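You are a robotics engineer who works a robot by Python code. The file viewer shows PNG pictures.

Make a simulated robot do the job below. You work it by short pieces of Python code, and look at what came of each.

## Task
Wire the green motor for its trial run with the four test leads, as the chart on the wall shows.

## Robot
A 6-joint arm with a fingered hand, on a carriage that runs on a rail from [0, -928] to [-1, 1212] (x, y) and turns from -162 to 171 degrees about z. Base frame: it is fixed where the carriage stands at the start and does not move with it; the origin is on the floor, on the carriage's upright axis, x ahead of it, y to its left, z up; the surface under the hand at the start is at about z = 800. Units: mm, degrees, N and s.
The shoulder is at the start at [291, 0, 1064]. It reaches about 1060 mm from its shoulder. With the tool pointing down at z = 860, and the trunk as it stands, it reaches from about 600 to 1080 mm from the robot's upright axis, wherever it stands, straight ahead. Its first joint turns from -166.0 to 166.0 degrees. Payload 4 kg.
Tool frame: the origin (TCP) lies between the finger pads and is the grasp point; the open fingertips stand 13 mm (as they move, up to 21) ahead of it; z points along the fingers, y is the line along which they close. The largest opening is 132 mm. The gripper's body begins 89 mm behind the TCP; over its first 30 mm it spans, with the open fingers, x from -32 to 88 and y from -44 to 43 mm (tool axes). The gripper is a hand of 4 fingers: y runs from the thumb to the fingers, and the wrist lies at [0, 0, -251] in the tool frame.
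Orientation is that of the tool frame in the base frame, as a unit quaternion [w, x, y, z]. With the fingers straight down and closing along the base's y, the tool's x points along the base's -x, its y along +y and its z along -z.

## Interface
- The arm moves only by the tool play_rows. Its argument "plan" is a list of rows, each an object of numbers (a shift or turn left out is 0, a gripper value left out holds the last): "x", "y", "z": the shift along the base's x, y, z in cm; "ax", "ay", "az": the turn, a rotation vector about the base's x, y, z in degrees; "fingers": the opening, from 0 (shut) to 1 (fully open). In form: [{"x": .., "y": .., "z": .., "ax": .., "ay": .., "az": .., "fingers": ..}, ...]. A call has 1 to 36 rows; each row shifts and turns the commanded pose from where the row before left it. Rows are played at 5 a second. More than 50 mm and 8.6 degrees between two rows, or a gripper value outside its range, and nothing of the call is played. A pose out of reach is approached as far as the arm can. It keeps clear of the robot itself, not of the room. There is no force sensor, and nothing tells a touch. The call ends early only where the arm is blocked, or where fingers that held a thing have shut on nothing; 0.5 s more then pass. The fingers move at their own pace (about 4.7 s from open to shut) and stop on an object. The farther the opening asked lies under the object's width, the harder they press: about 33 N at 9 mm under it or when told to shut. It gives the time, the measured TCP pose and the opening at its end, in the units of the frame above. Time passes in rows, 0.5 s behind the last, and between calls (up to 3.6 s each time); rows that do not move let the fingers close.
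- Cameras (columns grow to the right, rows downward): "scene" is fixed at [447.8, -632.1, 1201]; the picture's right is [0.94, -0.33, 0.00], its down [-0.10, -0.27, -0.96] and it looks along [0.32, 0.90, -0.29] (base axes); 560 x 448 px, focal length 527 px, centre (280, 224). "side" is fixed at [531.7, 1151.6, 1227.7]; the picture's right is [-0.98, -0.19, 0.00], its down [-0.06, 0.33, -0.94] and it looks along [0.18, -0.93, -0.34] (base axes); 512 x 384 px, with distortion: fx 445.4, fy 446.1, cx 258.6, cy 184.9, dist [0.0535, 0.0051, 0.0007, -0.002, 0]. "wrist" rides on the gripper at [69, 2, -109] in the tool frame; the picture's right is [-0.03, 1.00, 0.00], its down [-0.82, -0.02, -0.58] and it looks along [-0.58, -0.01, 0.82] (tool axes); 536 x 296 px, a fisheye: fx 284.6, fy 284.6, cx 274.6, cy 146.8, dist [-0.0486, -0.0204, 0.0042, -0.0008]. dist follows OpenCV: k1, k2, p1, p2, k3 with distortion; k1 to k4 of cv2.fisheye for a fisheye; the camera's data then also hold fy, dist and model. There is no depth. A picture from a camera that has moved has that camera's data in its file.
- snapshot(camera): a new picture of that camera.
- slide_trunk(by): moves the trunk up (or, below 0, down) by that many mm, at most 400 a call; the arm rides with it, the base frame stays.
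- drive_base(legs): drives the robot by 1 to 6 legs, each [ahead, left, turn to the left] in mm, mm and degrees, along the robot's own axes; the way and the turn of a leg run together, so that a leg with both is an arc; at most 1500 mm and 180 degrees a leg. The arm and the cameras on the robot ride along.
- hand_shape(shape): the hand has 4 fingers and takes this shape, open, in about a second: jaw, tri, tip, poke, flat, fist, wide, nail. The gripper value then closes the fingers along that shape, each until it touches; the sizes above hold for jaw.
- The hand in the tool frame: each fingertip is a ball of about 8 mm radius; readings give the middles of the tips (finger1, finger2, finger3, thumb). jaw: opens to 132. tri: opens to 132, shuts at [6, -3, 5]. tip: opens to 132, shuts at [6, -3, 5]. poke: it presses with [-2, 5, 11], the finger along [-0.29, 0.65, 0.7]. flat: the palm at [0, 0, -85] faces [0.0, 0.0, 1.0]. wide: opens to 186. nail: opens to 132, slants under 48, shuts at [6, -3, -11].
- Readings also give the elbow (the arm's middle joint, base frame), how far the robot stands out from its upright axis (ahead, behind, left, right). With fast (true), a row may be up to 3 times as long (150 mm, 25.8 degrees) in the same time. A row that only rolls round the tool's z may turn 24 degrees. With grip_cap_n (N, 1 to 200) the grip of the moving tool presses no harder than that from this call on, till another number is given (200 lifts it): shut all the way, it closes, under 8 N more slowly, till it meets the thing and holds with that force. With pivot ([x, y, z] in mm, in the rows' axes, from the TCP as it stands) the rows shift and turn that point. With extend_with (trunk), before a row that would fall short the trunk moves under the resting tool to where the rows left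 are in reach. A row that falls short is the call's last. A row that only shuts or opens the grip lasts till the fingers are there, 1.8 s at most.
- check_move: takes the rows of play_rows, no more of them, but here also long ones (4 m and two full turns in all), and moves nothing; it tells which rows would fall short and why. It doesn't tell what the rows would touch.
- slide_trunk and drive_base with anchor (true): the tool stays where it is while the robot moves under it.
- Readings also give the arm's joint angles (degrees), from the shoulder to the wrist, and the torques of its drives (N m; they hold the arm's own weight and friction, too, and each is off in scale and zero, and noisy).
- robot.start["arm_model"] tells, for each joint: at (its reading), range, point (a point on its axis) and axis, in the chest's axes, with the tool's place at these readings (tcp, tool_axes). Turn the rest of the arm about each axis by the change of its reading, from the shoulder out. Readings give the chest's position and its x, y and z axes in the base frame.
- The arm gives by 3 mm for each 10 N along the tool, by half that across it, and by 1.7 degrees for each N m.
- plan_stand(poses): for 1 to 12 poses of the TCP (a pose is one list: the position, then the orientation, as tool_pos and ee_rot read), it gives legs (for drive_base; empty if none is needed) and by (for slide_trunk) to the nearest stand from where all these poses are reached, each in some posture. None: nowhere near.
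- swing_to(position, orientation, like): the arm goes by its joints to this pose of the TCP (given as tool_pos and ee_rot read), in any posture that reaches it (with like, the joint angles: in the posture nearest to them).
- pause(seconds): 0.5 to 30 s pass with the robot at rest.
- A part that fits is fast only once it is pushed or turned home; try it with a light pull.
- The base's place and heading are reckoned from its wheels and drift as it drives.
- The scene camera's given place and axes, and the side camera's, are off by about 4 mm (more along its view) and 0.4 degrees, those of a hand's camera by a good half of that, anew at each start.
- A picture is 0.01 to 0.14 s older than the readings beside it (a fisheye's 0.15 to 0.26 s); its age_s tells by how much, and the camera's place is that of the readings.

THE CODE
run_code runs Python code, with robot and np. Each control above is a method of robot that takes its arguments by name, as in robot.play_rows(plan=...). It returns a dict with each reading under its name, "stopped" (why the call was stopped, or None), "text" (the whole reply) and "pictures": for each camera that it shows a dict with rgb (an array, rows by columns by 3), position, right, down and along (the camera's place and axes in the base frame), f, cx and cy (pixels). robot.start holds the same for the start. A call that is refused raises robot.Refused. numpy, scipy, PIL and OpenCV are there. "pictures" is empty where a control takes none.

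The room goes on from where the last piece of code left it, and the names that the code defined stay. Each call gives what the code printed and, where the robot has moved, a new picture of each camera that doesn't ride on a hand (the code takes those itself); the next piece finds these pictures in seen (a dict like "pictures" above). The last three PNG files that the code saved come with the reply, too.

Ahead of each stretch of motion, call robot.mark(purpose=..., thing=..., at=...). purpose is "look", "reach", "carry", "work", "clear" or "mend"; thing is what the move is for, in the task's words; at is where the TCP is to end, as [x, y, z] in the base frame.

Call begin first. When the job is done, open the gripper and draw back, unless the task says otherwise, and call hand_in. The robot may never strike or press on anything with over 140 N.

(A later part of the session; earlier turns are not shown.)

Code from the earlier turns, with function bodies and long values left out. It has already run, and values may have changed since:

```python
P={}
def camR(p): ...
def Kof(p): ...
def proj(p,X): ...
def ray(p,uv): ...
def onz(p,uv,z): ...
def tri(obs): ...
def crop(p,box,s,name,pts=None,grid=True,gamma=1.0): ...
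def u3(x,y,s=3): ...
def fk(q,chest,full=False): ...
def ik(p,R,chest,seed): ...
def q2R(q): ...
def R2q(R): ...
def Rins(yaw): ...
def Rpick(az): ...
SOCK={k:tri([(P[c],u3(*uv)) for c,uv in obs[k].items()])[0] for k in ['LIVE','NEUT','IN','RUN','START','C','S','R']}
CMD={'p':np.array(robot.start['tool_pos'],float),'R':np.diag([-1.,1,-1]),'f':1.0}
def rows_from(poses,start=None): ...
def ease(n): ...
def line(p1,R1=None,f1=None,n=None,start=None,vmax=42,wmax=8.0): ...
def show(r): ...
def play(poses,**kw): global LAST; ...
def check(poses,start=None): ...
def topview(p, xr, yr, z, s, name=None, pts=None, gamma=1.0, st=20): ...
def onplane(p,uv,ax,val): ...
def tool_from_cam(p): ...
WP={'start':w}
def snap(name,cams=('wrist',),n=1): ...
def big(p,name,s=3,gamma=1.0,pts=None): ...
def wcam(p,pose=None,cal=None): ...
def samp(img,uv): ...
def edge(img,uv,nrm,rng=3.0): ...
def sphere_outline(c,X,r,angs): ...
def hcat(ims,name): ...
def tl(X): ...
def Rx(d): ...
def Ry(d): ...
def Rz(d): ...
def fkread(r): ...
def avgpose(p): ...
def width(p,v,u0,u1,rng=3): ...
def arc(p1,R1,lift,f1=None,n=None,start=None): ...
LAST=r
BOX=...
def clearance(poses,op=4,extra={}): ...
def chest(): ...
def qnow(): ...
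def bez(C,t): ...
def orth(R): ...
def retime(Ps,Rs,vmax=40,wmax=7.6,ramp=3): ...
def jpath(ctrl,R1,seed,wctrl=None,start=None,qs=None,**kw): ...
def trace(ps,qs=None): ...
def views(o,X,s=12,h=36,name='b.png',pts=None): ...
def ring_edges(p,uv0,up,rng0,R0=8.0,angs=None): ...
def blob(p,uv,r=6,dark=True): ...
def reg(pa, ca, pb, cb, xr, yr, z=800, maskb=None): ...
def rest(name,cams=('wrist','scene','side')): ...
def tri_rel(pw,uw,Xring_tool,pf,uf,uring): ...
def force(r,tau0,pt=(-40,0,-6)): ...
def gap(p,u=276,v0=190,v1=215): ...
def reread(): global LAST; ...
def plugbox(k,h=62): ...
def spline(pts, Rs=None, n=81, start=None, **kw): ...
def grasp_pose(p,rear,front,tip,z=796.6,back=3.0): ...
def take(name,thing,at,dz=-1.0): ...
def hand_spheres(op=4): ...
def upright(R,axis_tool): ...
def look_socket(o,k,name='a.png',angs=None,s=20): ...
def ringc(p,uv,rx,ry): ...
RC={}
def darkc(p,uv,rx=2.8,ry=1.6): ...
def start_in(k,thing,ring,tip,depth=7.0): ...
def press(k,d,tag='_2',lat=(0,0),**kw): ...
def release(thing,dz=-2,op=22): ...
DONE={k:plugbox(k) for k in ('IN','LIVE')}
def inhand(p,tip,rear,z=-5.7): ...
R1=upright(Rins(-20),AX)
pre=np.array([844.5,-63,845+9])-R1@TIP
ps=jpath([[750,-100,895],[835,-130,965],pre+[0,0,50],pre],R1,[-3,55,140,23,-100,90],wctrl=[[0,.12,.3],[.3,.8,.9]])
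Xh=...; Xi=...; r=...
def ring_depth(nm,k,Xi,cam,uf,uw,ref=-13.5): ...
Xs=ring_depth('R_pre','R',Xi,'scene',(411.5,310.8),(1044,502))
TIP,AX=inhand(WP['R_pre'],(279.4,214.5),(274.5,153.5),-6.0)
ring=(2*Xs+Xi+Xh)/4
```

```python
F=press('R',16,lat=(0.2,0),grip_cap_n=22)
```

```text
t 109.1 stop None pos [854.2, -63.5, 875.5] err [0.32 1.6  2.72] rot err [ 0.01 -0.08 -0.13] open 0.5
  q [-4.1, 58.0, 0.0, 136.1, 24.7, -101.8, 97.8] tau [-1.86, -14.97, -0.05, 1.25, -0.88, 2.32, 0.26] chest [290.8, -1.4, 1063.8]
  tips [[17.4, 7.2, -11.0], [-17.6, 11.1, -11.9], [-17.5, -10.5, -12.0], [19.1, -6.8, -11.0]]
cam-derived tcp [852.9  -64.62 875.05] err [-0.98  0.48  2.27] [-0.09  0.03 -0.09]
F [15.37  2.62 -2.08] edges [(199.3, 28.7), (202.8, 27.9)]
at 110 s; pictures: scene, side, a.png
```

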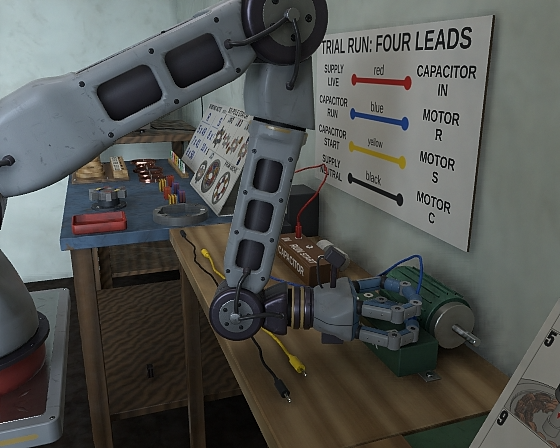

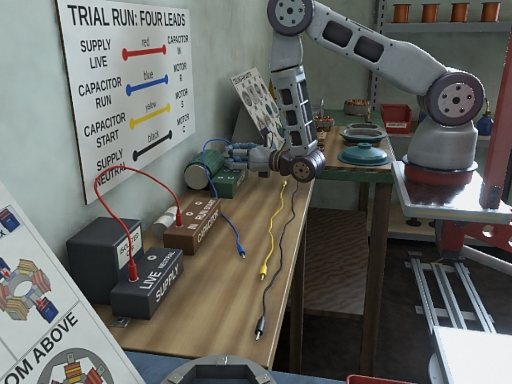

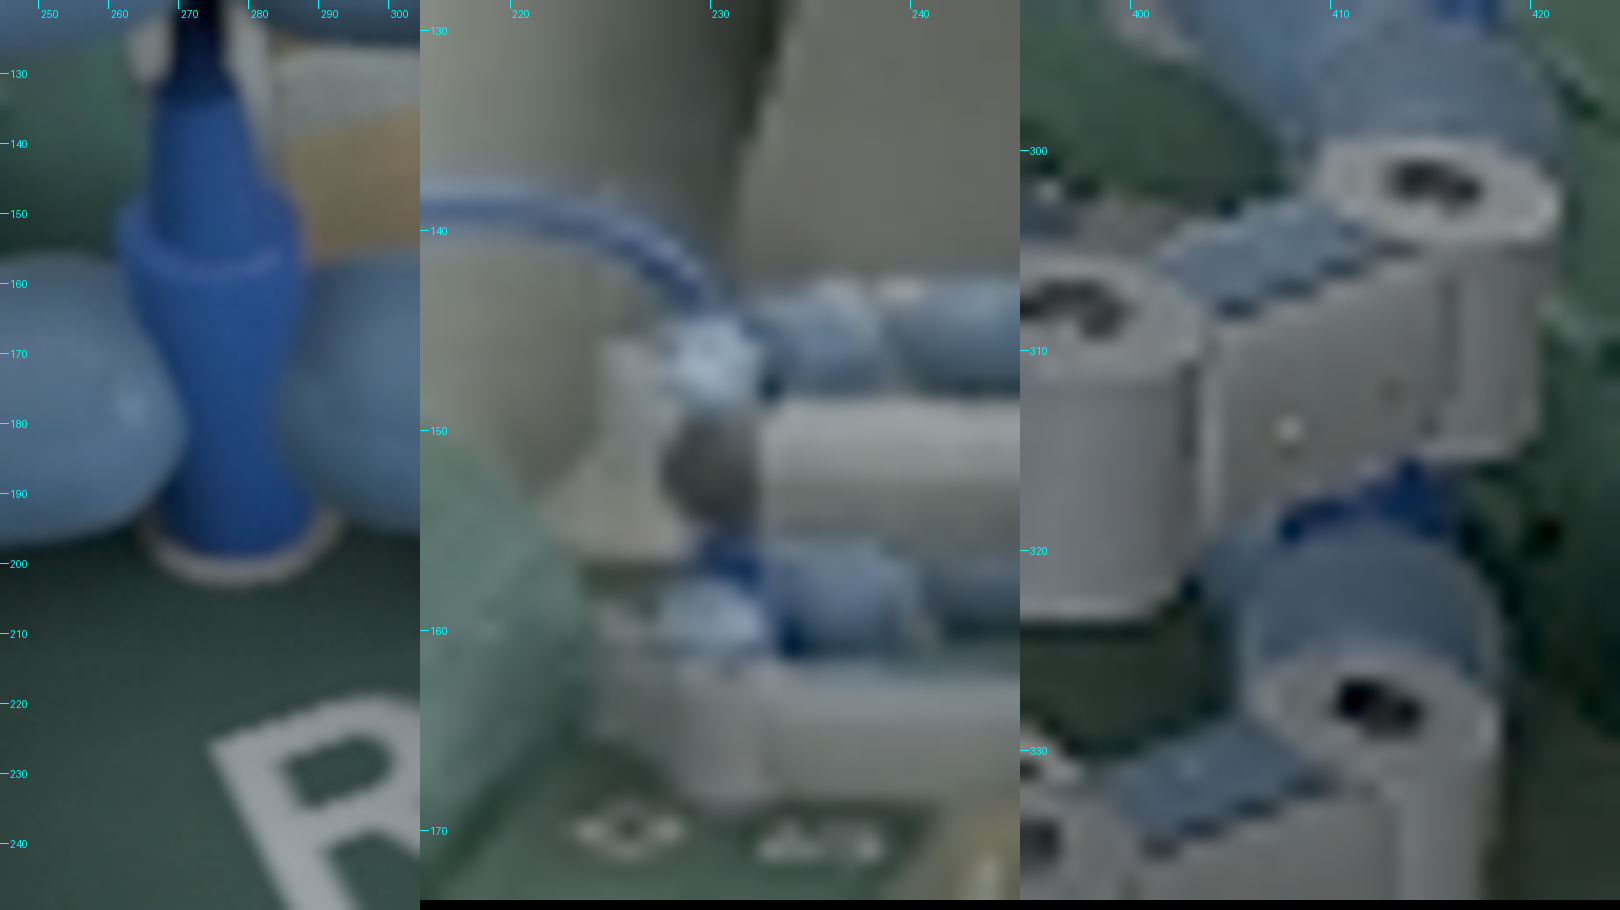

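```python
F=press('R',-6.0,'_3')
s=WP['R_3_side']; crop(s,(195,185,285,285),10,'b.png',gamma=.8)
topview(s,(620,860),(60,500),804,4,'c.png',gamma=.8)
```

```text
t 110.2 stop None pos [853.4, -62.3, 877.9] err [-0.48  2.8  -0.88] rot err [ 0.    0.33 -0.02] open 0.4
  q [-4.0, 57.6, 0.0, 136.4, 24.6, -101.4, 97.6] tau [-0.3, -26.13, -0.08, 0.46, -0.19, -1.21, 0.11] chest [291.3, -1.3, 1063.5]
  tips [[17.4, 7.2, -11.0], [-17.6, 11.1, -11.9], [-17.5, -10.5, -12.0], [19.1, -6.8, -11.0]]
cam-derived tcp [851.99 -65.04 876.37] err [-1.89  0.06 -2.41] [-0.02  0.44 -0.09]
F [-1.97  1.68  0.57] edges [(199.2, 25.6), (202.6, 26.2)]
at 111 s; pictures: scene, side, a.png, b.png, c.png
```

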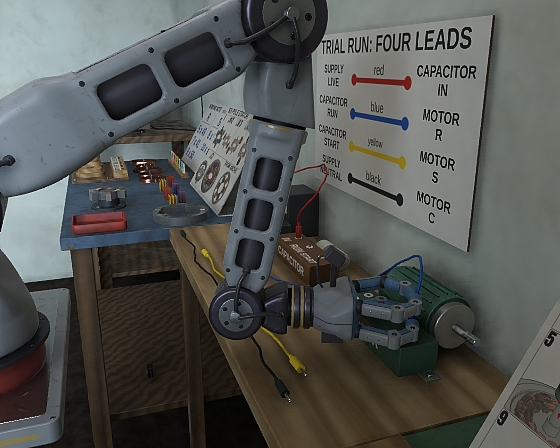

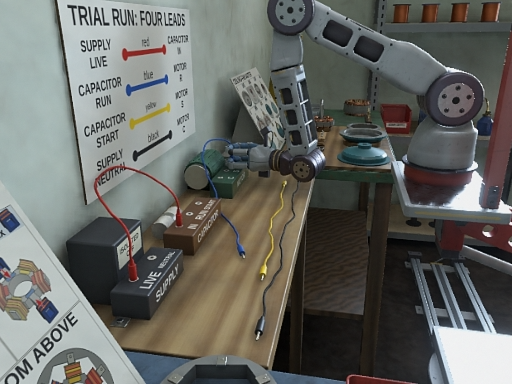

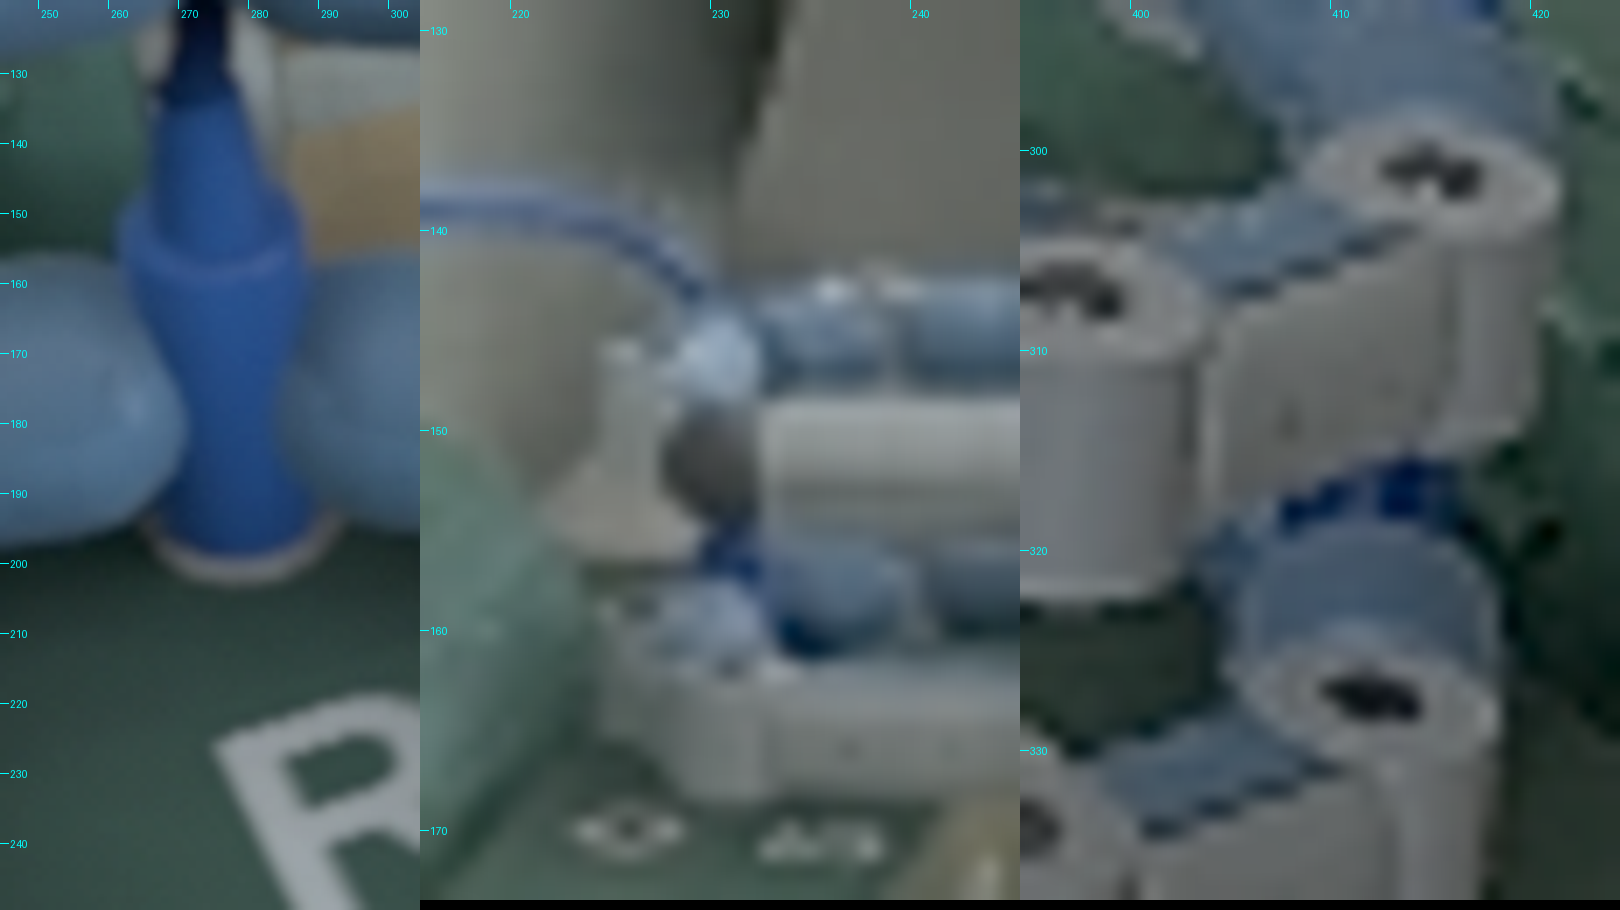

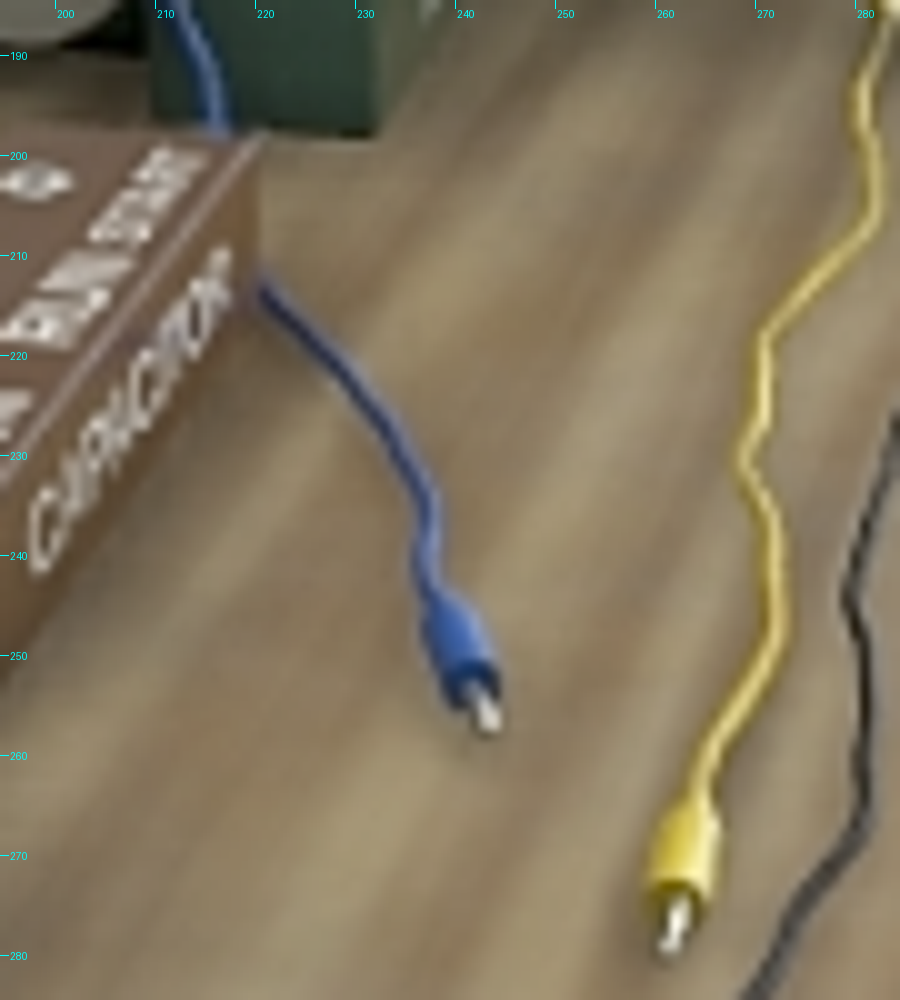

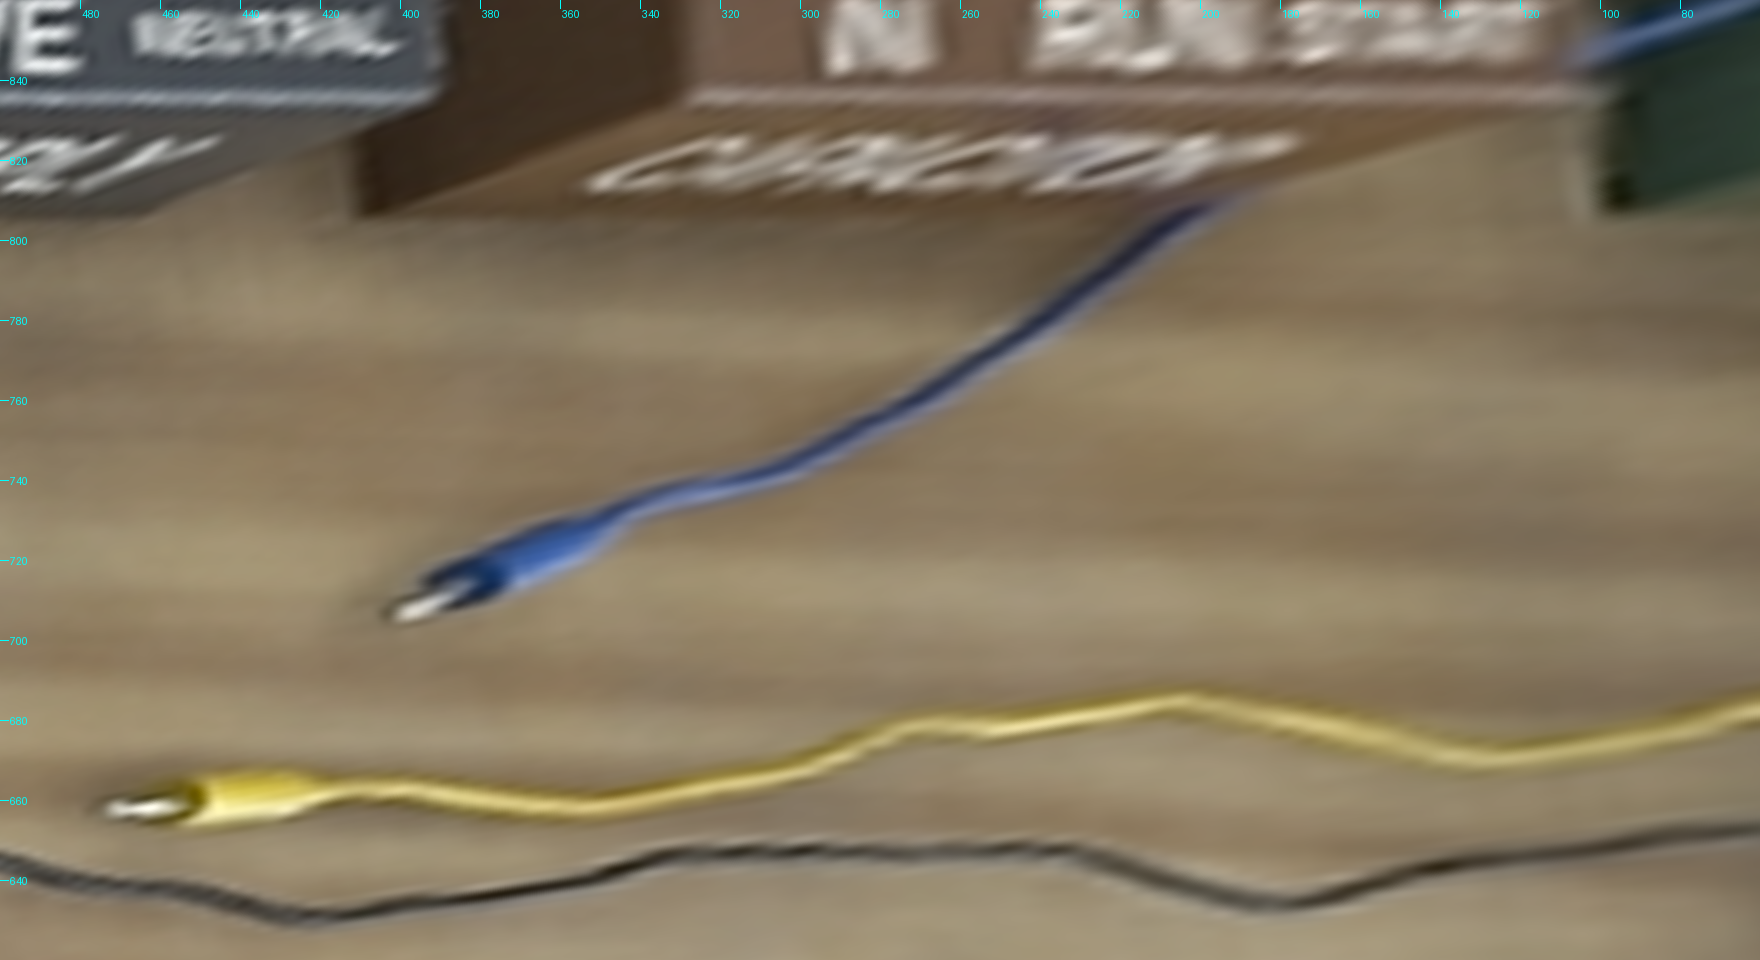

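```python
DONE['R']=plugbox('R')
R=CMD['R'];p0=CMD['p']+[0,0,-1]
Rg=Rpick(112); tgt=np.array([716,376,842.])-Rg@np.array([-18,0,0])
ctrl=lambda p0:[p0-R[:,2]*70+[0,0,25],[800,120,950],[730,340,960],tgt+[0,0,70],tgt]
wc=[[0,0,0],[.6,.3,.2],[1,.8,.6]]
ps=jpath(ctrl(p0),Rg,[-40,40,100,0,40,-160],wctrl=wc,wmax=8.4,ramp=2); print(len(ps),clearance(ps,22,DONE)); trace(ps); r=check(ps[:36])
```

```text
q [  -3.86   57.41  136.51   24.36 -101.63   97.71] -> [ -39.89   39.4   102.77   -0.     37.83 -162.11] 0.0
qmin [ -39.89   20.88  102.77   -0.   -101.63 -162.11] qmax [ -3.86  57.41 151.31  24.36  37.83  97.71]
40 {'table': (32.9, 0), 'cap': (23.0, 39), 'mot': (7.8, 0), 'motor': (10.2, 0), 'IN': (41.1, 39), 'R': (1.0, 0)}
[846. -61. 882.] [  -4.   56.  138.   24. -101.   97.] 0.0 z [ 0.94 -0.33 -0.03] x [ 0.02 -0.04  1.  ]
[828. -41. 893.] [ -6.  53. 143.  24. -99.  95.] 0.0 z [ 0.95 -0.29 -0.09] x [ 0.09 -0.    1.  ]
[814. -10. 903.] [ -9.  48. 147.  22. -95.  89.] 0.0 z [ 0.96 -0.22 -0.16] x [0.18 0.08 0.98]
[805.  19. 911.] [-12.  44. 149.  21. -90.  82.] 0.0 z [ 0.96 -0.15 -0.21] x [0.24 0.18 0.95]
[798.  46. 917.] [-15.  40. 150.  19. -85.  76.] 0.0 z [ 0.96 -0.09 -0.26] x [0.28 0.29 0.92]
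[792.  72. 922.] [-17.  37. 151.  18. -80.  69.] 0.0 z [ 0.95 -0.03 -0.31] x [0.29 0.4  0.87]
[787.  95. 926.] [-19.  34. 151.  17. -75.  62.] 0.0 z [ 0.94  0.03 -0.34] x [0.29 0.51 0.81]
[782. 117. 929.] [-21.  32. 151.  16. -71.  55.] 0.0 z [ 0.92  0.08 -0.38] x [0.26 0.61 0.75]
[778. 138. 931.] [-23.  30. 151.  15. -66.  48.] 0.0 z [ 0.9   0.12 -0.42] x [0.22 0.7  0.68]
[774. 157. 933.] [-24.  28. 150.  14. -61.  41.] 0.0 z [ 0.88  0.16 -0.45] x [0.16 0.79 0.6 ]
[770. 175. 934.] [-25.  26. 149.  13. -57.  35.] 0.0 z [ 0.85  0.2  -0.48] x [0.09 0.85 0.51]
[766. 192. 934.] [-27.  25. 148.  12. -52.  28.] 0.0 z [ 0.83  0.23 -0.51] x [0.01 0.91 0.42]
[762. 207. 934.] [-28.  24. 147.  11. -48.  21.] 0.0 z [ 0.8   0.26 -0.54] x [-0.08  0.94  0.33]
[759. 221. 934.] [-29.  23. 146.  10. -44.  14.] 0.0 z [ 0.77  0.28 -0.57] x [-0.18  0.96  0.24]
[756. 235. 934.] [-30.  22. 145.   9. -40.   8.] 0.0 z [ 0.74  0.3  -0.6 ] x [-0.27  0.95  0.14]
[753. 247. 933.] [-31.  21. 143.   9. -36.   1.] 0.0 z [ 0.71  0.32 -0.63] x [-0.37  0.93  0.05]
[750. 259. 931.] [-32.  21. 142.   8. -32.  -6.] 0.0 z [ 0.68  0.33 -0.66] x [-0.47  0.88 -0.03]
[748. 270. 930.] [-32.  21. 140.   7. -28. -12.] 0.0 z [ 0.64  0.34 -0.69] x [-0.56  0.82 -0.12]
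[745. 280. 928.] [-33.  21. 139.   7. -24. -19.] 0.0 z [ 0.61  0.34 -0.71] x [-0.64  0.74 -0.19]
[743. 289. 926.] [-34.  21. 137.   6. -20. -26.] 0.0 z [ 0.58  0.34 -0.74] x [-0.71  0.65 -0.26]
[740. 298. 924.] [-34.  21. 135.   5. -17. -33.] 0.0 z [ 0.55  0.34 -0.76] x [-0.78  0.54 -0.31]
[738. 306. 921.] [-35.  22. 133.   5. -13. -39.] 0.0 z [ 0.51  0.34 -0.79] x [-0.83  0.42 -0.36]
[736. 313. 918.] [-36.  22. 132.   4.  -9. -46.] 0.0 z [ 0.48  0.33 -0.81] x [-0.87  0.29 -0.4 ]
[735. 320. 915.] [-36.  23. 130.   4.  -6. -53.] 0.0 z [ 0.45  0.32 -0.84] x [-0.89  0.16 -0.42]
[733. 326. 912.] [-37.  23. 128.   3.  -2. -59.] 0.0 z [ 0.42  0.31 -0.86] x [-0.9   0.02 -0.43]
[731. 331. 908.] [-37.  24. 126.   4.   1. -68.] 0.0 z [ 0.38  0.29 -0.88] x [-0.89 -0.12 -0.43]
[730. 336. 905.] [-37.  25. 124.   3.   4. -74.] 0.0 z [ 0.35  0.27 -0.89] x [-0.87 -0.26 -0.42]
[729. 340. 901.] [-38.  26. 122.   2.   8. -81.] 0.0 z [ 0.32  0.26 -0.91] x [-0.83 -0.39 -0.4 ]
[727. 344. 897.] [-38.  27. 121.   2.  11. -88.] 0.0 z [ 0.29  0.24 -0.93] x [-0.77 -0.52 -0.37]
[726. 348. 892.] [-39.  28. 119.   2.  14. -95.] 0.0 z [ 0.26  0.21 -0.94] x [-0.7  -0.63 -0.33]
[726. 350. 887.] [ -39.   29.  117.    1.   17. -102.] 0.0 z [ 0.23  0.19 -0.95] x [-0.61 -0.73 -0.29]
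[725. 353. 883.] [ -39.   30.  115.    1.   20. -109.] 0.0 z [ 0.2   0.17 -0.97] x [-0.51 -0.82 -0.25]
[724. 355. 877.] [ -39.   31.  113.    1.   23. -117.] 0.0 z [ 0.17  0.14 -0.98] x [-0.4  -0.89 -0.2 ]
[724. 356. 872.] [ -39.   33.  111.    1.   26. -124.] 0.0 z [ 0.14  0.12 -0.98] x [-0.28 -0.95 -0.15]
[723. 358. 867.] [ -40.   34.  110.    0.   28. -131.] 0.0 z [ 0.11  0.09 -0.99] x [-0.15 -0.98 -0.11]
[723. 358. 861.] [ -40.   35.  108.    0.   31. -139.] 0.0 z [ 0.08  0.07 -0.99] x [-0.02 -1.   -0.07]
[723. 359. 855.] [ -40.   37.  106.    0.   33. -147.] 0.0 z [ 0.05  0.05 -1.  ] x [ 0.11 -0.99 -0.04]
[723. 359. 848.] [ -40.   38.  104.    0.   36. -154.] 0.0 z [ 0.03  0.02 -1.  ] x [ 0.24 -0.97 -0.02]
[723. 359. 844.] [ -40.   39.  103.    0.   37. -160.] 0.0 z [ 0.01  0.01 -1.  ] x [ 0.34 -0.94 -0.  ]
[723. 359. 842.] [ -40.   39.  103.   -0.   38. -162.] 0.0 z [-0.  0. -1.] x [ 0.37 -0.93 -0.  ]
would fall short: row 4, 5, 6, 7, 8, 9, 10, 11, 12, 13, 14, 15, 16, 18 (row 4: joint 3 at its end (1 is at the shoulder); short by 27.0 mm and 7.0 degrees; another posture of the arm reaches the last pose; with extend_with the robot looks for a place from which the rows are in reach)
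fingertips at the last pose, as now bent (base frame): [[715.0, 342.0, 868.0], [712.0, 378.0, 872.0], [733.0, 378.0, 873.0], [729.0, 341.0, 869.0]]
at 111 s; pictures: scene, side
```

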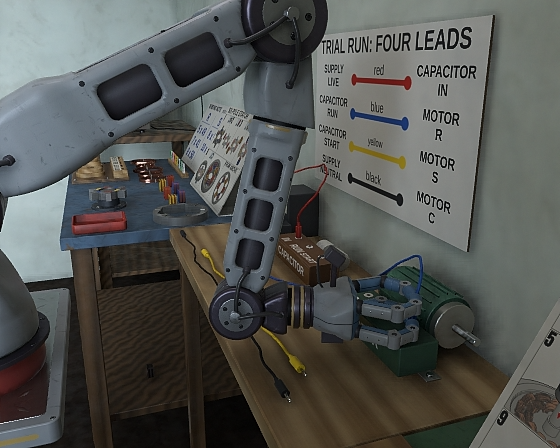

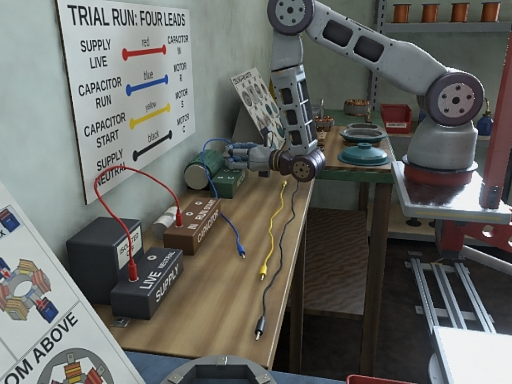

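```python
ctrl=lambda p0:[p0-R[:,2]*65+[0,0,25],[830,150,950],[735,350,955],tgt+[0,0,70],tgt]
for wc in ([[-1,0.1,0],[0,.45,.25],[1,.85,.6]],[[-1.6,0.15,0],[0,.5,.25],[1,.85,.6]]):
    ps=jpath(ctrl(p0),Rg,[-40,40,100,0,40,-160],wctrl=wc,wmax=8.4,ramp=2); print(len(ps),clearance(ps,22,DONE),clearance(ps[1:],22,DONE)); r=check(ps[:36])
trace(ps[:8])
```

```text
q [  -3.86   57.41  136.51   24.36 -101.63   97.71] -> [ -39.89   39.4   102.77   -0.     37.83 -162.11] 0.0
qmin [ -39.89   20.87  102.77   -0.   -101.63 -162.11] qmax [ -3.86  57.41 146.44  33.68  37.83  97.71]
41 {'table': (35.4, 0), 'cap': (23.0, 40), 'mot': (8.4, 0), 'motor': (8.9, 0), 'IN': (41.1, 40), 'R': (0.5, 0)} {'table': (44.0, 39), 'cap': (23.0, 39), 'mot': (19.1, 0), 'motor': (25.2, 0), 'IN': (41.1, 39), 'R': (13.4, 0)}
every row is in reach
fingertips at the last pose, as now bent (base frame): [[713.0, 343.0, 874.0], [715.0, 379.0, 878.0], [736.0, 375.0, 879.0], [727.0, 340.0, 874.0]]
q [  -3.86   57.41  136.51   24.36 -101.63   97.71] -> [ -39.89   39.4   102.77   -0.     37.83 -162.11] 0.0
qmin [ -39.89   20.51  102.77   -0.   -101.63 -162.11] qmax [ -3.86  57.41 144.9   39.77  37.83  97.71]
41 {'table': (33.7, 0), 'cap': (23.0, 40), 'mot': (7.3, 0), 'motor': (6.7, 0), 'IN': (41.1, 40), 'R': (-0.1, 0)} {'table': (44.0, 39), 'cap': (23.0, 39), 'mot': (18.1, 0), 'motor': (21.5, 0), 'IN': (41.1, 39), 'R': (11.9, 0)}
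every row is in reach
fingertips at the last pose, as now bent (base frame): [[713.0, 343.0, 874.0], [715.0, 379.0, 878.0], [736.0, 375.0, 880.0], [727.0, 339.0, 875.0]]
[848. -62. 881.] [  -6.   56.  138.   27. -100.   98.] 0.0 z [ 0.93 -0.37 -0.04] x [ 0.03 -0.04  1.  ]
[833. -42. 891.] [-11.  51. 140.  35. -93.  95.] 0.0 z [ 0.91 -0.41 -0.12] x [ 0.12 -0.02  0.99]
[821.  -7. 903.] [-17.  45. 143.  39. -84.  88.] 0.0 z [ 0.9  -0.39 -0.21] x [0.24 0.03 0.97]
[814.  26. 911.] [-20.  40. 144.  40. -76.  80.] 0.0 z [ 0.9  -0.33 -0.29] x [0.34 0.11 0.93]
[809.  55. 917.] [-23.  36. 145.  39. -69.  73.] 0.0 z [ 0.89 -0.27 -0.36] x [0.41 0.19 0.89]
[804.  81. 921.] [-25.  33. 145.  38. -64.  66.] 0.0 z [ 0.89 -0.2  -0.41] x [0.46 0.29 0.84]
[800. 105. 925.] [-26.  30. 145.  37. -58.  59.] 0.0 z [ 0.88 -0.14 -0.46] x [0.47 0.4  0.79]
[795. 126. 928.] [-27.  28. 145.  35. -53.  52.] 0.0 z [ 0.86 -0.08 -0.5 ] x [0.47 0.5  0.73]
at 111 s; pictures: scene, side
```

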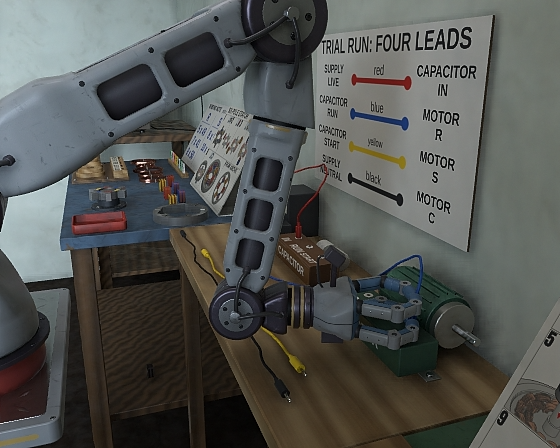

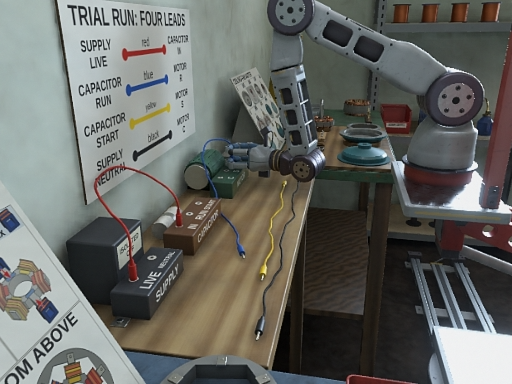

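```python
def release(thing,dz=-1,op=22,back=17):
    R=CMD['R'];p0=CMD['p']+[0,0,dz]; e=-R[:,2]*back+[0,0,6]
    robot.mark(purpose='clear',thing=thing,at=(p0+e).tolist())
    play([(p0,R,op/132),(p0,R,op/132),(p0,R,op/132)]+[(p0+e*s,R,None) for s in (.2,.65,1)]); return CMD['p'],R
p0,R=release('blue plug in MOTOR R')
o=snap('R_out'); big(o['wrist'],'a.png',2)
ps=jpath([p0-R[:,2]*30+[0,10,25],[832,150,950],[735,350,955],tgt+[0,0,70],tgt],Rg,[-40,40,100,0,40,-160],wctrl=wc,wmax=10,ramp=2.5); print(len(ps),clearance(ps,22,DONE)); r=check(ps)
if 'every row is in reach' in r['text']:
    robot.mark(purpose='reach',thing='blue lead, plug for CAPACITOR RUN',at=[tgt[0],tgt[1],797])
    r=play(ps,fast=True); o=rest('bluA_pre'); big(o['wrist'],'b.png')
```

```text
t 112.2 stop None pos [839.2, -56.8, 883.6] err [ 1.29  2.49 -0.5 ] rot err [-0.12  0.1   0.04] open 23.2
  q [-5.4, 57.0, 0.0, 138.9, 26.2, -103.1, 98.9] tau [0.17, -23.32, 0.12, -0.32, 0.2, -1.16, 0.11] chest [291.2, -1.3, 1063.7]
  tips [[17.7, 19.1, -10.6], [-18.2, 19.0, -10.6], [-18.0, -19.0, -10.9], [19.2, -18.7, -11.1]]
cam-derived tcp [838.25 -58.26 884.14] err [0.34 1.03 0.04] [-0.03  0.13 -0.15]
q [  -5.12   56.95  139.08   25.85 -103.4    98.93] -> [ -39.89   39.42  102.75   -0.     37.82 -162.11] 0.0
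qmin [ -39.89   20.69  102.75   -0.   -103.4  -162.11] qmax [ -5.12  56.95 143.95  42.19  37.82  98.93]
36 {'table': (37.3, 0), 'cap': (23.0, 35), 'mot': (12.5, 0), 'motor': (19.3, 0), 'IN': (41.1, 35), 'R': (10.5, 0)}
every row is in reach
fingertips at the last pose, as now bent (base frame): [[712.0, 338.0, 852.0], [699.0, 371.0, 852.0], [734.0, 385.0, 852.0], [748.0, 351.0, 852.0]]
t 120.5 stop None pos [723.3, 361.3, 840.1] err [ 0.56  1.99 -1.9 ] rot err [-0.09  0.06  0.17] open 23.0
  q [-40.0, 39.6, 0.0, 102.7, 0.0, 37.7, -162.1] tau [-0.74, -26.49, -0.48, -6.06, -0.02, 0.01, 0.2] chest [291.2, -1.3, 1063.6]
  tips [[17.7, 19.1, -10.6], [-18.2, 19.0, -10.6], [-18.0, -19.0, -10.9], [19.2, -18.7, -11.1]]
cam-derived tcp [721.8  359.62 840.55] err [-0.94  0.31 -1.45] [-0.    0.13  0.23]
at 121 s; pictures: scene, side, a.png, b.png
```

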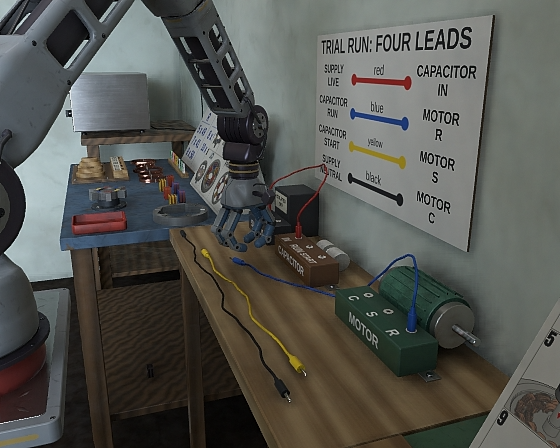

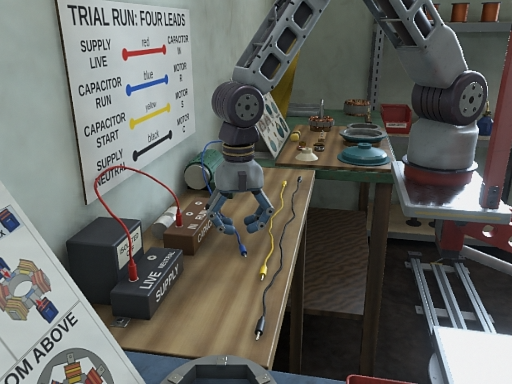

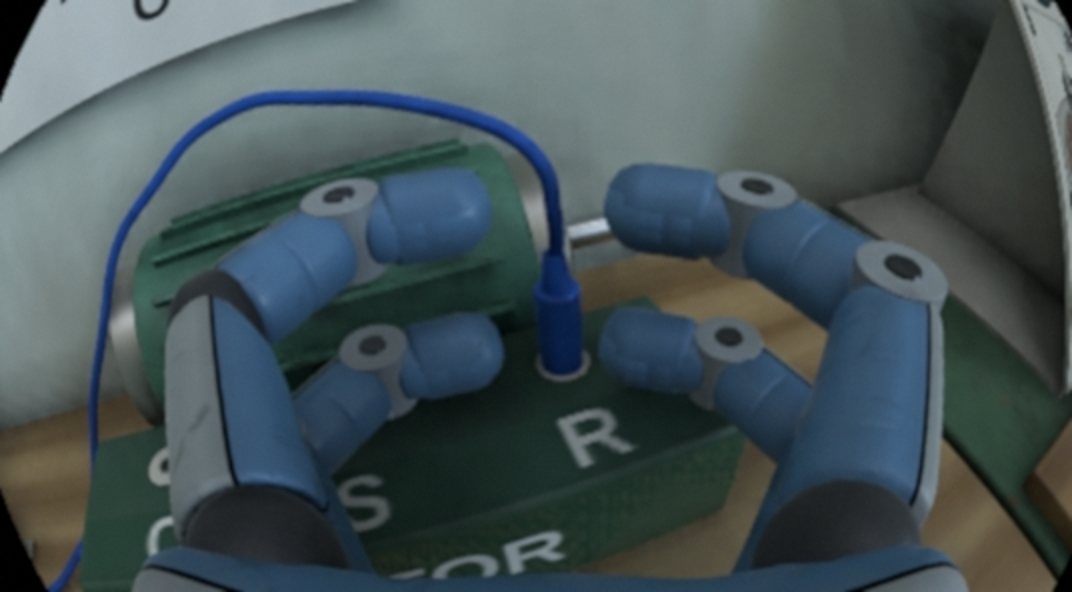

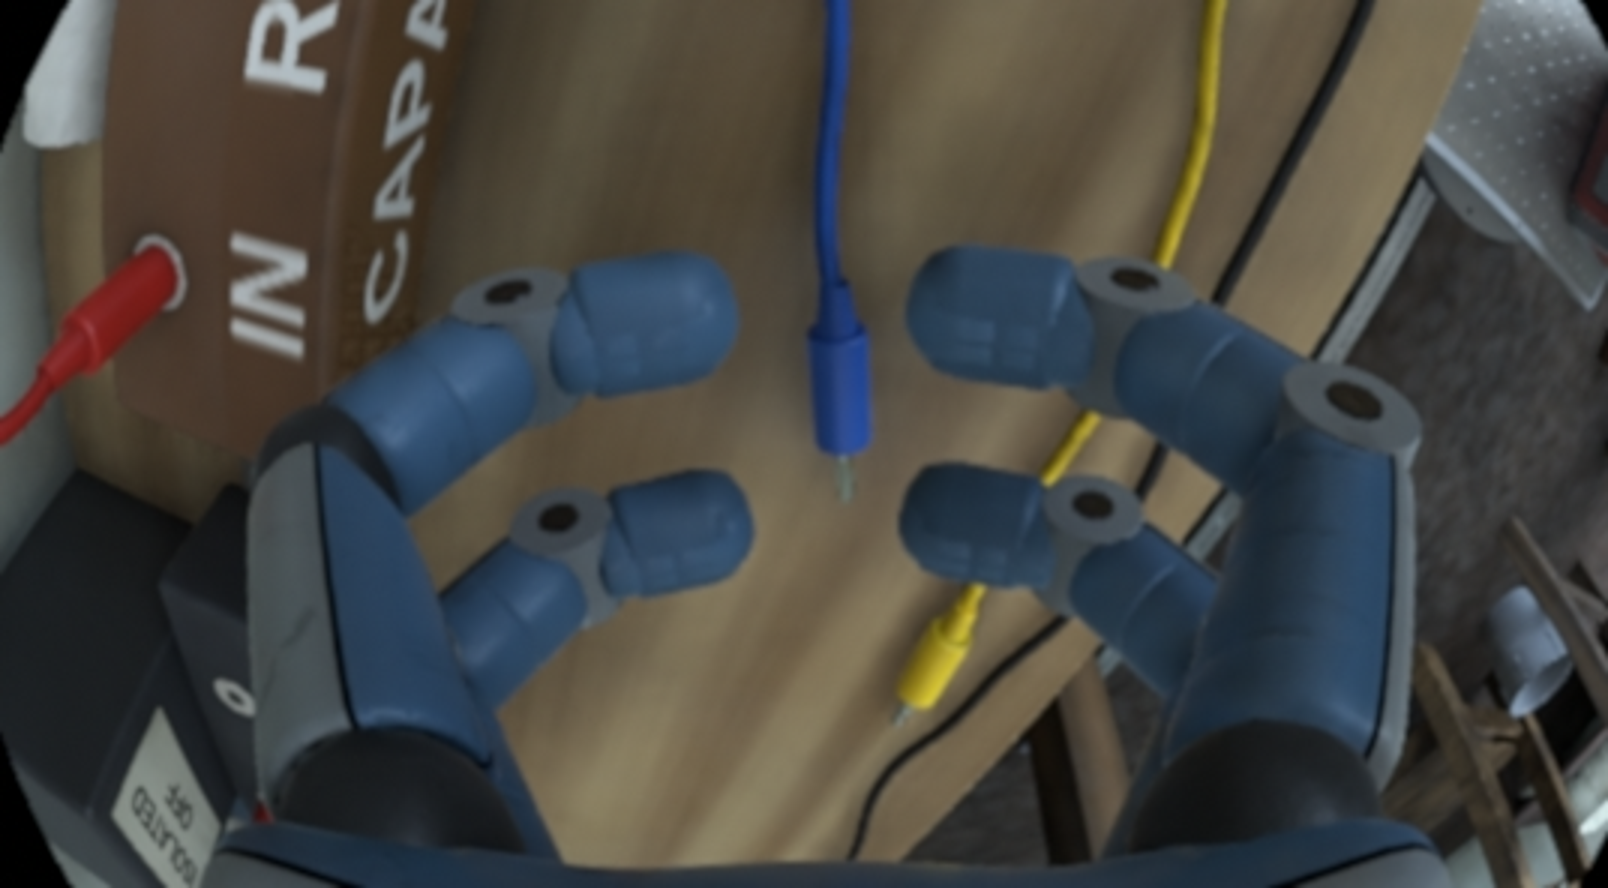

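```python
def godown(name,rear,front,tip,z=797.2,op=None,dy=0,back=3.0):
    tgt,R=grasp_pose(WP[name+'_pre'],rear,front,tip,z=z,back=back); tgt=tgt+R[:,1]*dy
    ps=line(tgt,R,None if op is None else op/132,n=7); print(clearance(ps,op or 22)); tauf=np.array(LAST['joint torques'])
    play(ps); o=rest(name+'_down'); reread(); print('F',force(LAST,tauf,(0,0,0)))
    cam='side' if tgt[1]>250 else 'scene'; u,v=np.round(proj(o[cam],tgt)).astype(int)
    hcat([crop(o['wrist'],(180,50,370,240),5,None,gamma=.8),crop(o[cam],(u-50,v-60,u+50,v+30),8,None,gamma=.8)],'a.png')
godown('bluA',(838,330),(843,447),(846,501))
```

```text
plug [717.02 366.57 805.6 ] [706.01 392.08 805.6 ] [700.04 405.5  805.6 ] az 113.56711936902853 tgt [719.91 360.08 797.2 ]
{'table': (-0.8, 6), 'sup': (55.1, 5), 'cap': (5.3, 5)}
t 122.1 stop None pos [720.6, 363.3, 795.7] err [ 0.69  3.22 -1.5 ] rot err [-0.25  0.03  0.2 ] open 23.2
  q [-40.2, 44.0, 0.0, 102.8, -0.1, 33.3, -163.4] tau [1.25, -25.25, 0.26, -5.78, 0.02, -0.2, 0.07] chest [291.2, -1.3, 1063.7]
  tips [[17.7, 19.1, -10.6], [-18.2, 19.0, -10.6], [-18.0, -19.0, -10.9], [19.2, -18.7, -11.1]]
cam-derived tcp [720.07 361.65 798.5 ] err [0.16 1.58 1.3 ] [-0.05  0.13  0.21]
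F [-1.33  0.5  -1.77]
at 123 s; pictures: scene, side, a.png
```

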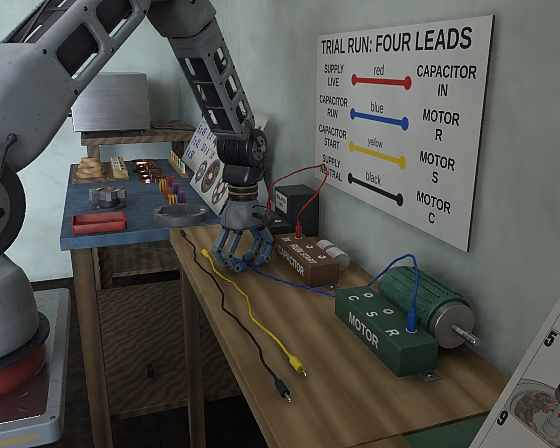

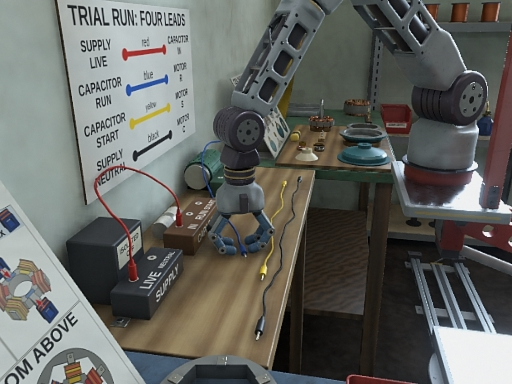

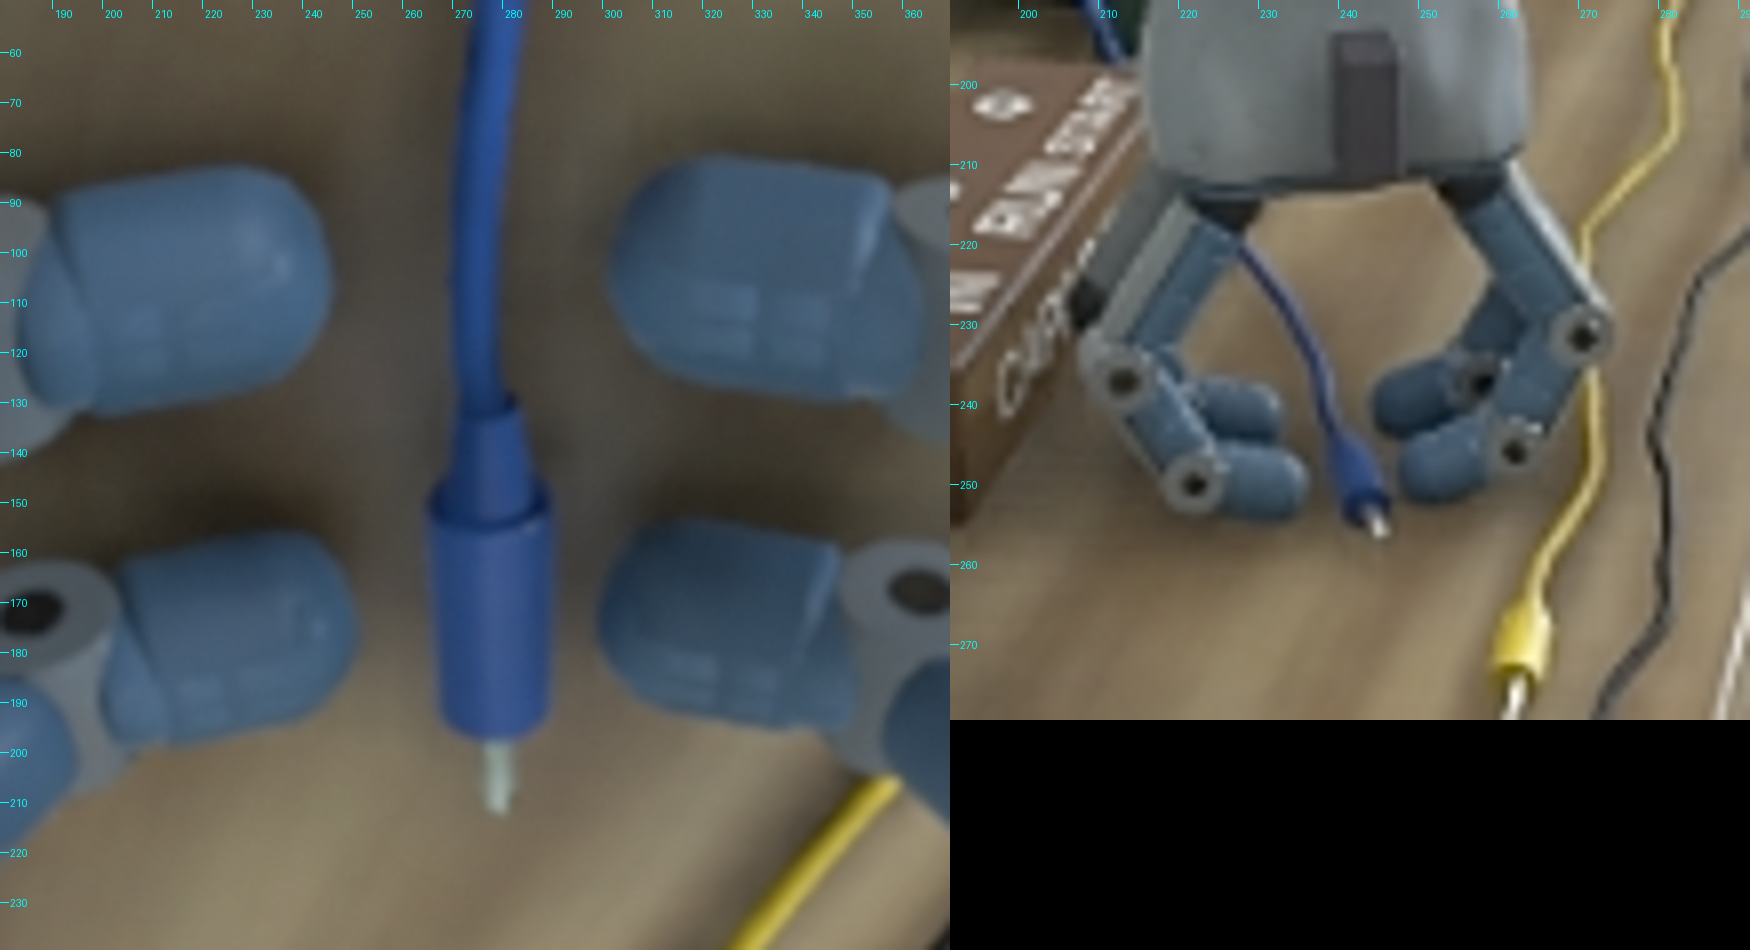

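```python
def take(name,thing,at,dz=-1.0,dy=0):
    R=CMD['R']; tgt=CMD['p']+[0,0,dz]+R[:,1]*dy
    play([(tgt,R,None),(tgt,R,0.0),(tgt,R,0.0)],grip_cap_n=5); a=snap(name+'_grip')['wrist']
    robot.mark(purpose='carry',thing=thing,at=[float(x) for x in at])
    play([(tgt+[0,0,d],R,None) for d in (4,12,20,28)]); o=rest(name+'_lift')
    hcat([crop(x,(235,70,315,230),7,None,gamma=.8) for x in (a,o['wrist'],WP['bluB_lift'])],'a.png'); return o
o=take('bluA','blue lead, plug for CAPACITOR RUN',[851,310,876],dz=-1.2,dy=1.1)
def plan_second(k,yaw,seed,yap,xap=945,zap=1000):
    R1=upright(Rins(yaw),AX); pre=SOCK[k]*[1,1,0]+[2.0,0,845+9]-R1@TIP; p0=CMD['p']
    ps=jpath([[p0[0]+10,p0[1]-15,900],[800,yap,zap-20],[xap,yap,zap-10],[pre[0]+8,pre[1]-5,zap-15],[pre[0],pre[1],945],pre],R1,seed,wctrl=[[.12,.12,.1],[.95,1,1],[1,1,1],[1,1,1]])
    print(len(ps),clearance(ps,4,DONE)); trace(ps); check(ps); return ps
DONE['INcord']=([845,365,900],[900,400,930])
TIP,AX=inhand(WP['bluA_lift'],(277.5,213.5),(274.5,152.5),-6)
ps=plan_second('RUN',3,[-47,55,121,-135,86,-91],275)
```

```text
t 124.8 stop None pos [720.6, 362.1, 795.8] err [ 1.69  2.46 -0.2 ] rot err [-0.32 -0.07  0.2 ] open 4.0
  q [-40.3, 44.0, 0.0, 103.1, -0.4, 33.1, -163.1] tau [0.22, -23.66, -0.57, -4.76, 0.07, -0.27, 0.07] chest [291.1, -1.4, 1063.7]
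  tips [[18.0, 5.8, -10.5], [-17.9, 10.9, -10.2], [-18.4, -11.2, -11.6], [19.3, -9.0, -11.1]]
cam-derived tcp [718.16 359.34 794.95] err [-0.74 -0.3  -1.05] [-0.17  0.1   0.18]
t 126.3 stop None pos [720.1, 360.6, 821.9] err [ 1.19  0.96 -2.1 ] rot err [-0.25  0.03  0.2 ] open 3.6
  q [-40.2, 41.3, 0.0, 103.2, -0.1, 35.6, -163.4] tau [-0.32, -26.38, -0.57, -5.61, -0.04, 0.12, 0.15] chest [291.3, -1.3, 1063.6]
  tips [[18.0, 5.8, -10.5], [-17.9, 10.9, -10.2], [-17.5, -12.2, -10.9], [19.3, -9.0, -11.1]]
cam-derived tcp [717.94 360.69 821.77] err [-0.97  1.05 -2.23] [-0.15  0.08  0.15]
tip [-50.     0.51  -6.  ] rear [-7.76 -0.04 -6.8 ]
q [ -40.17   40.93  103.45   -0.     35.62 -163.4 ] -> [ -43.83   53.86  122.4  -139.09   86.1   -91.7 ] 0.0
qmin [ -52.04   36.57  101.69 -139.09   35.62 -163.4 ] qmax [-40.17  53.86 123.19  -0.    86.1  -91.7 ]
21 {'table': (28.6, 0), 'cap': (8.0, 20), 'cyl': (20.4, 20), 'IN': (10.7, 18), 'INcord': (13.6, 17)}
[720. 358. 830.] [ -40.   40.  104.   -1.   36. -163.] 0.0 z [ 0.01 -0.01 -1.  ] x [ 0.41 -0.91  0.01]
[724. 354. 845.] [ -41.   39.  103.   -6.   38. -161.] 0.0 z [ 0.04 -0.05 -1.  ] x [ 0.44 -0.9   0.06]
[731. 347. 863.] [ -42.   38.  103.  -13.   41. -157.] 0.0 z [ 0.1  -0.11 -0.99] x [ 0.48 -0.86  0.15]
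[740. 340. 879.] [ -44.   37.  102.  -22.   44. -152.] 0.0 z [ 0.17 -0.19 -0.97] x [ 0.51 -0.82  0.25]
[749. 334. 892.] [ -45.   37.  102.  -30.   47. -148.] 0.0 z [ 0.25 -0.27 -0.93] x [ 0.53 -0.77  0.36]
[758. 328. 903.] [ -47.   37.  102.  -38.   50. -144.] 0.0 z [ 0.33 -0.33 -0.88] x [ 0.53 -0.71  0.46]
[768. 323. 913.] [ -48.   37.  102.  -45.   53. -140.] 0.0 z [ 0.41 -0.39 -0.82] x [ 0.52 -0.64  0.56]
[778. 318. 922.] [ -50.   38.  102.  -53.   55. -136.] 0.0 z [ 0.49 -0.44 -0.75] x [ 0.5  -0.57  0.65]
[788. 313. 930.] [ -51.   38.  103.  -60.   58. -132.] 0.0 z [ 0.57 -0.47 -0.68] x [ 0.47 -0.49  0.74]
[798. 309. 937.] [ -52.   39.  105.  -68.   61. -128.] 0.0 z [ 0.64 -0.49 -0.59] x [ 0.42 -0.41  0.81]
[808. 305. 945.] [ -52.   40.  106.  -75.   64. -124.] 0.0 z [ 0.72 -0.49 -0.49] x [ 0.37 -0.34  0.87]
[819. 302. 951.] [ -52.   41.  108.  -83.   67. -120.] 0.0 z [ 0.78 -0.48 -0.4 ] x [ 0.31 -0.26  0.92]
[830. 299. 958.] [ -52.   43.  110.  -91.   70. -116.] 0.0 z [ 0.84 -0.44 -0.3 ] x [ 0.24 -0.19  0.95]
[841. 296. 963.] [ -51.   44.  112. -100.   73. -111.] 0.0 z [ 0.9  -0.39 -0.21] x [ 0.17 -0.13  0.98]
[852. 294. 968.] [ -49.   45.  115. -109.   76. -106.] 0.0 z [ 0.94 -0.32 -0.12] x [ 0.1  -0.09  0.99]
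[862. 294. 971.] [ -47.   46.  117. -118.   79. -102.] 0.0 z [ 0.97 -0.23 -0.05] x [ 0.03 -0.06  1.  ]
[869. 296. 970.] [ -45.   47.  120. -128.   82.  -97.] 0.0 z [ 0.99 -0.12  0.01] x [-0.02 -0.06  1.  ]
[865. 303. 957.] [ -43.   49.  122. -136.   85.  -93.] 0.0 z [ 1.   -0.    0.03] x [-0.03 -0.06  1.  ]
[855. 309. 928.] [ -44.   51.  123. -139.   86.  -92.] 0.0 z [1.   0.05 0.  ] x [-0.   -0.03  1.  ]
[853. 310. 910.] [ -44.   53.  123. -139.   86.  -92.] 0.0 z [ 1.    0.05 -0.01] x [ 0.01 -0.02  1.  ]
[853. 310. 904.] [ -44.   54.  122. -139.   86.  -92.] 0.0 z [ 1.    0.05 -0.02] x [ 0.02 -0.01  1.  ]
every row is in reach
fingertips at the last pose, as now bent (base frame): [[843.0, 305.0, 920.0], [843.0, 301.0, 884.0], [842.0, 324.0, 885.0], [842.0, 320.0, 922.0]]
at 126 s; pictures: scene, side, a.png
```

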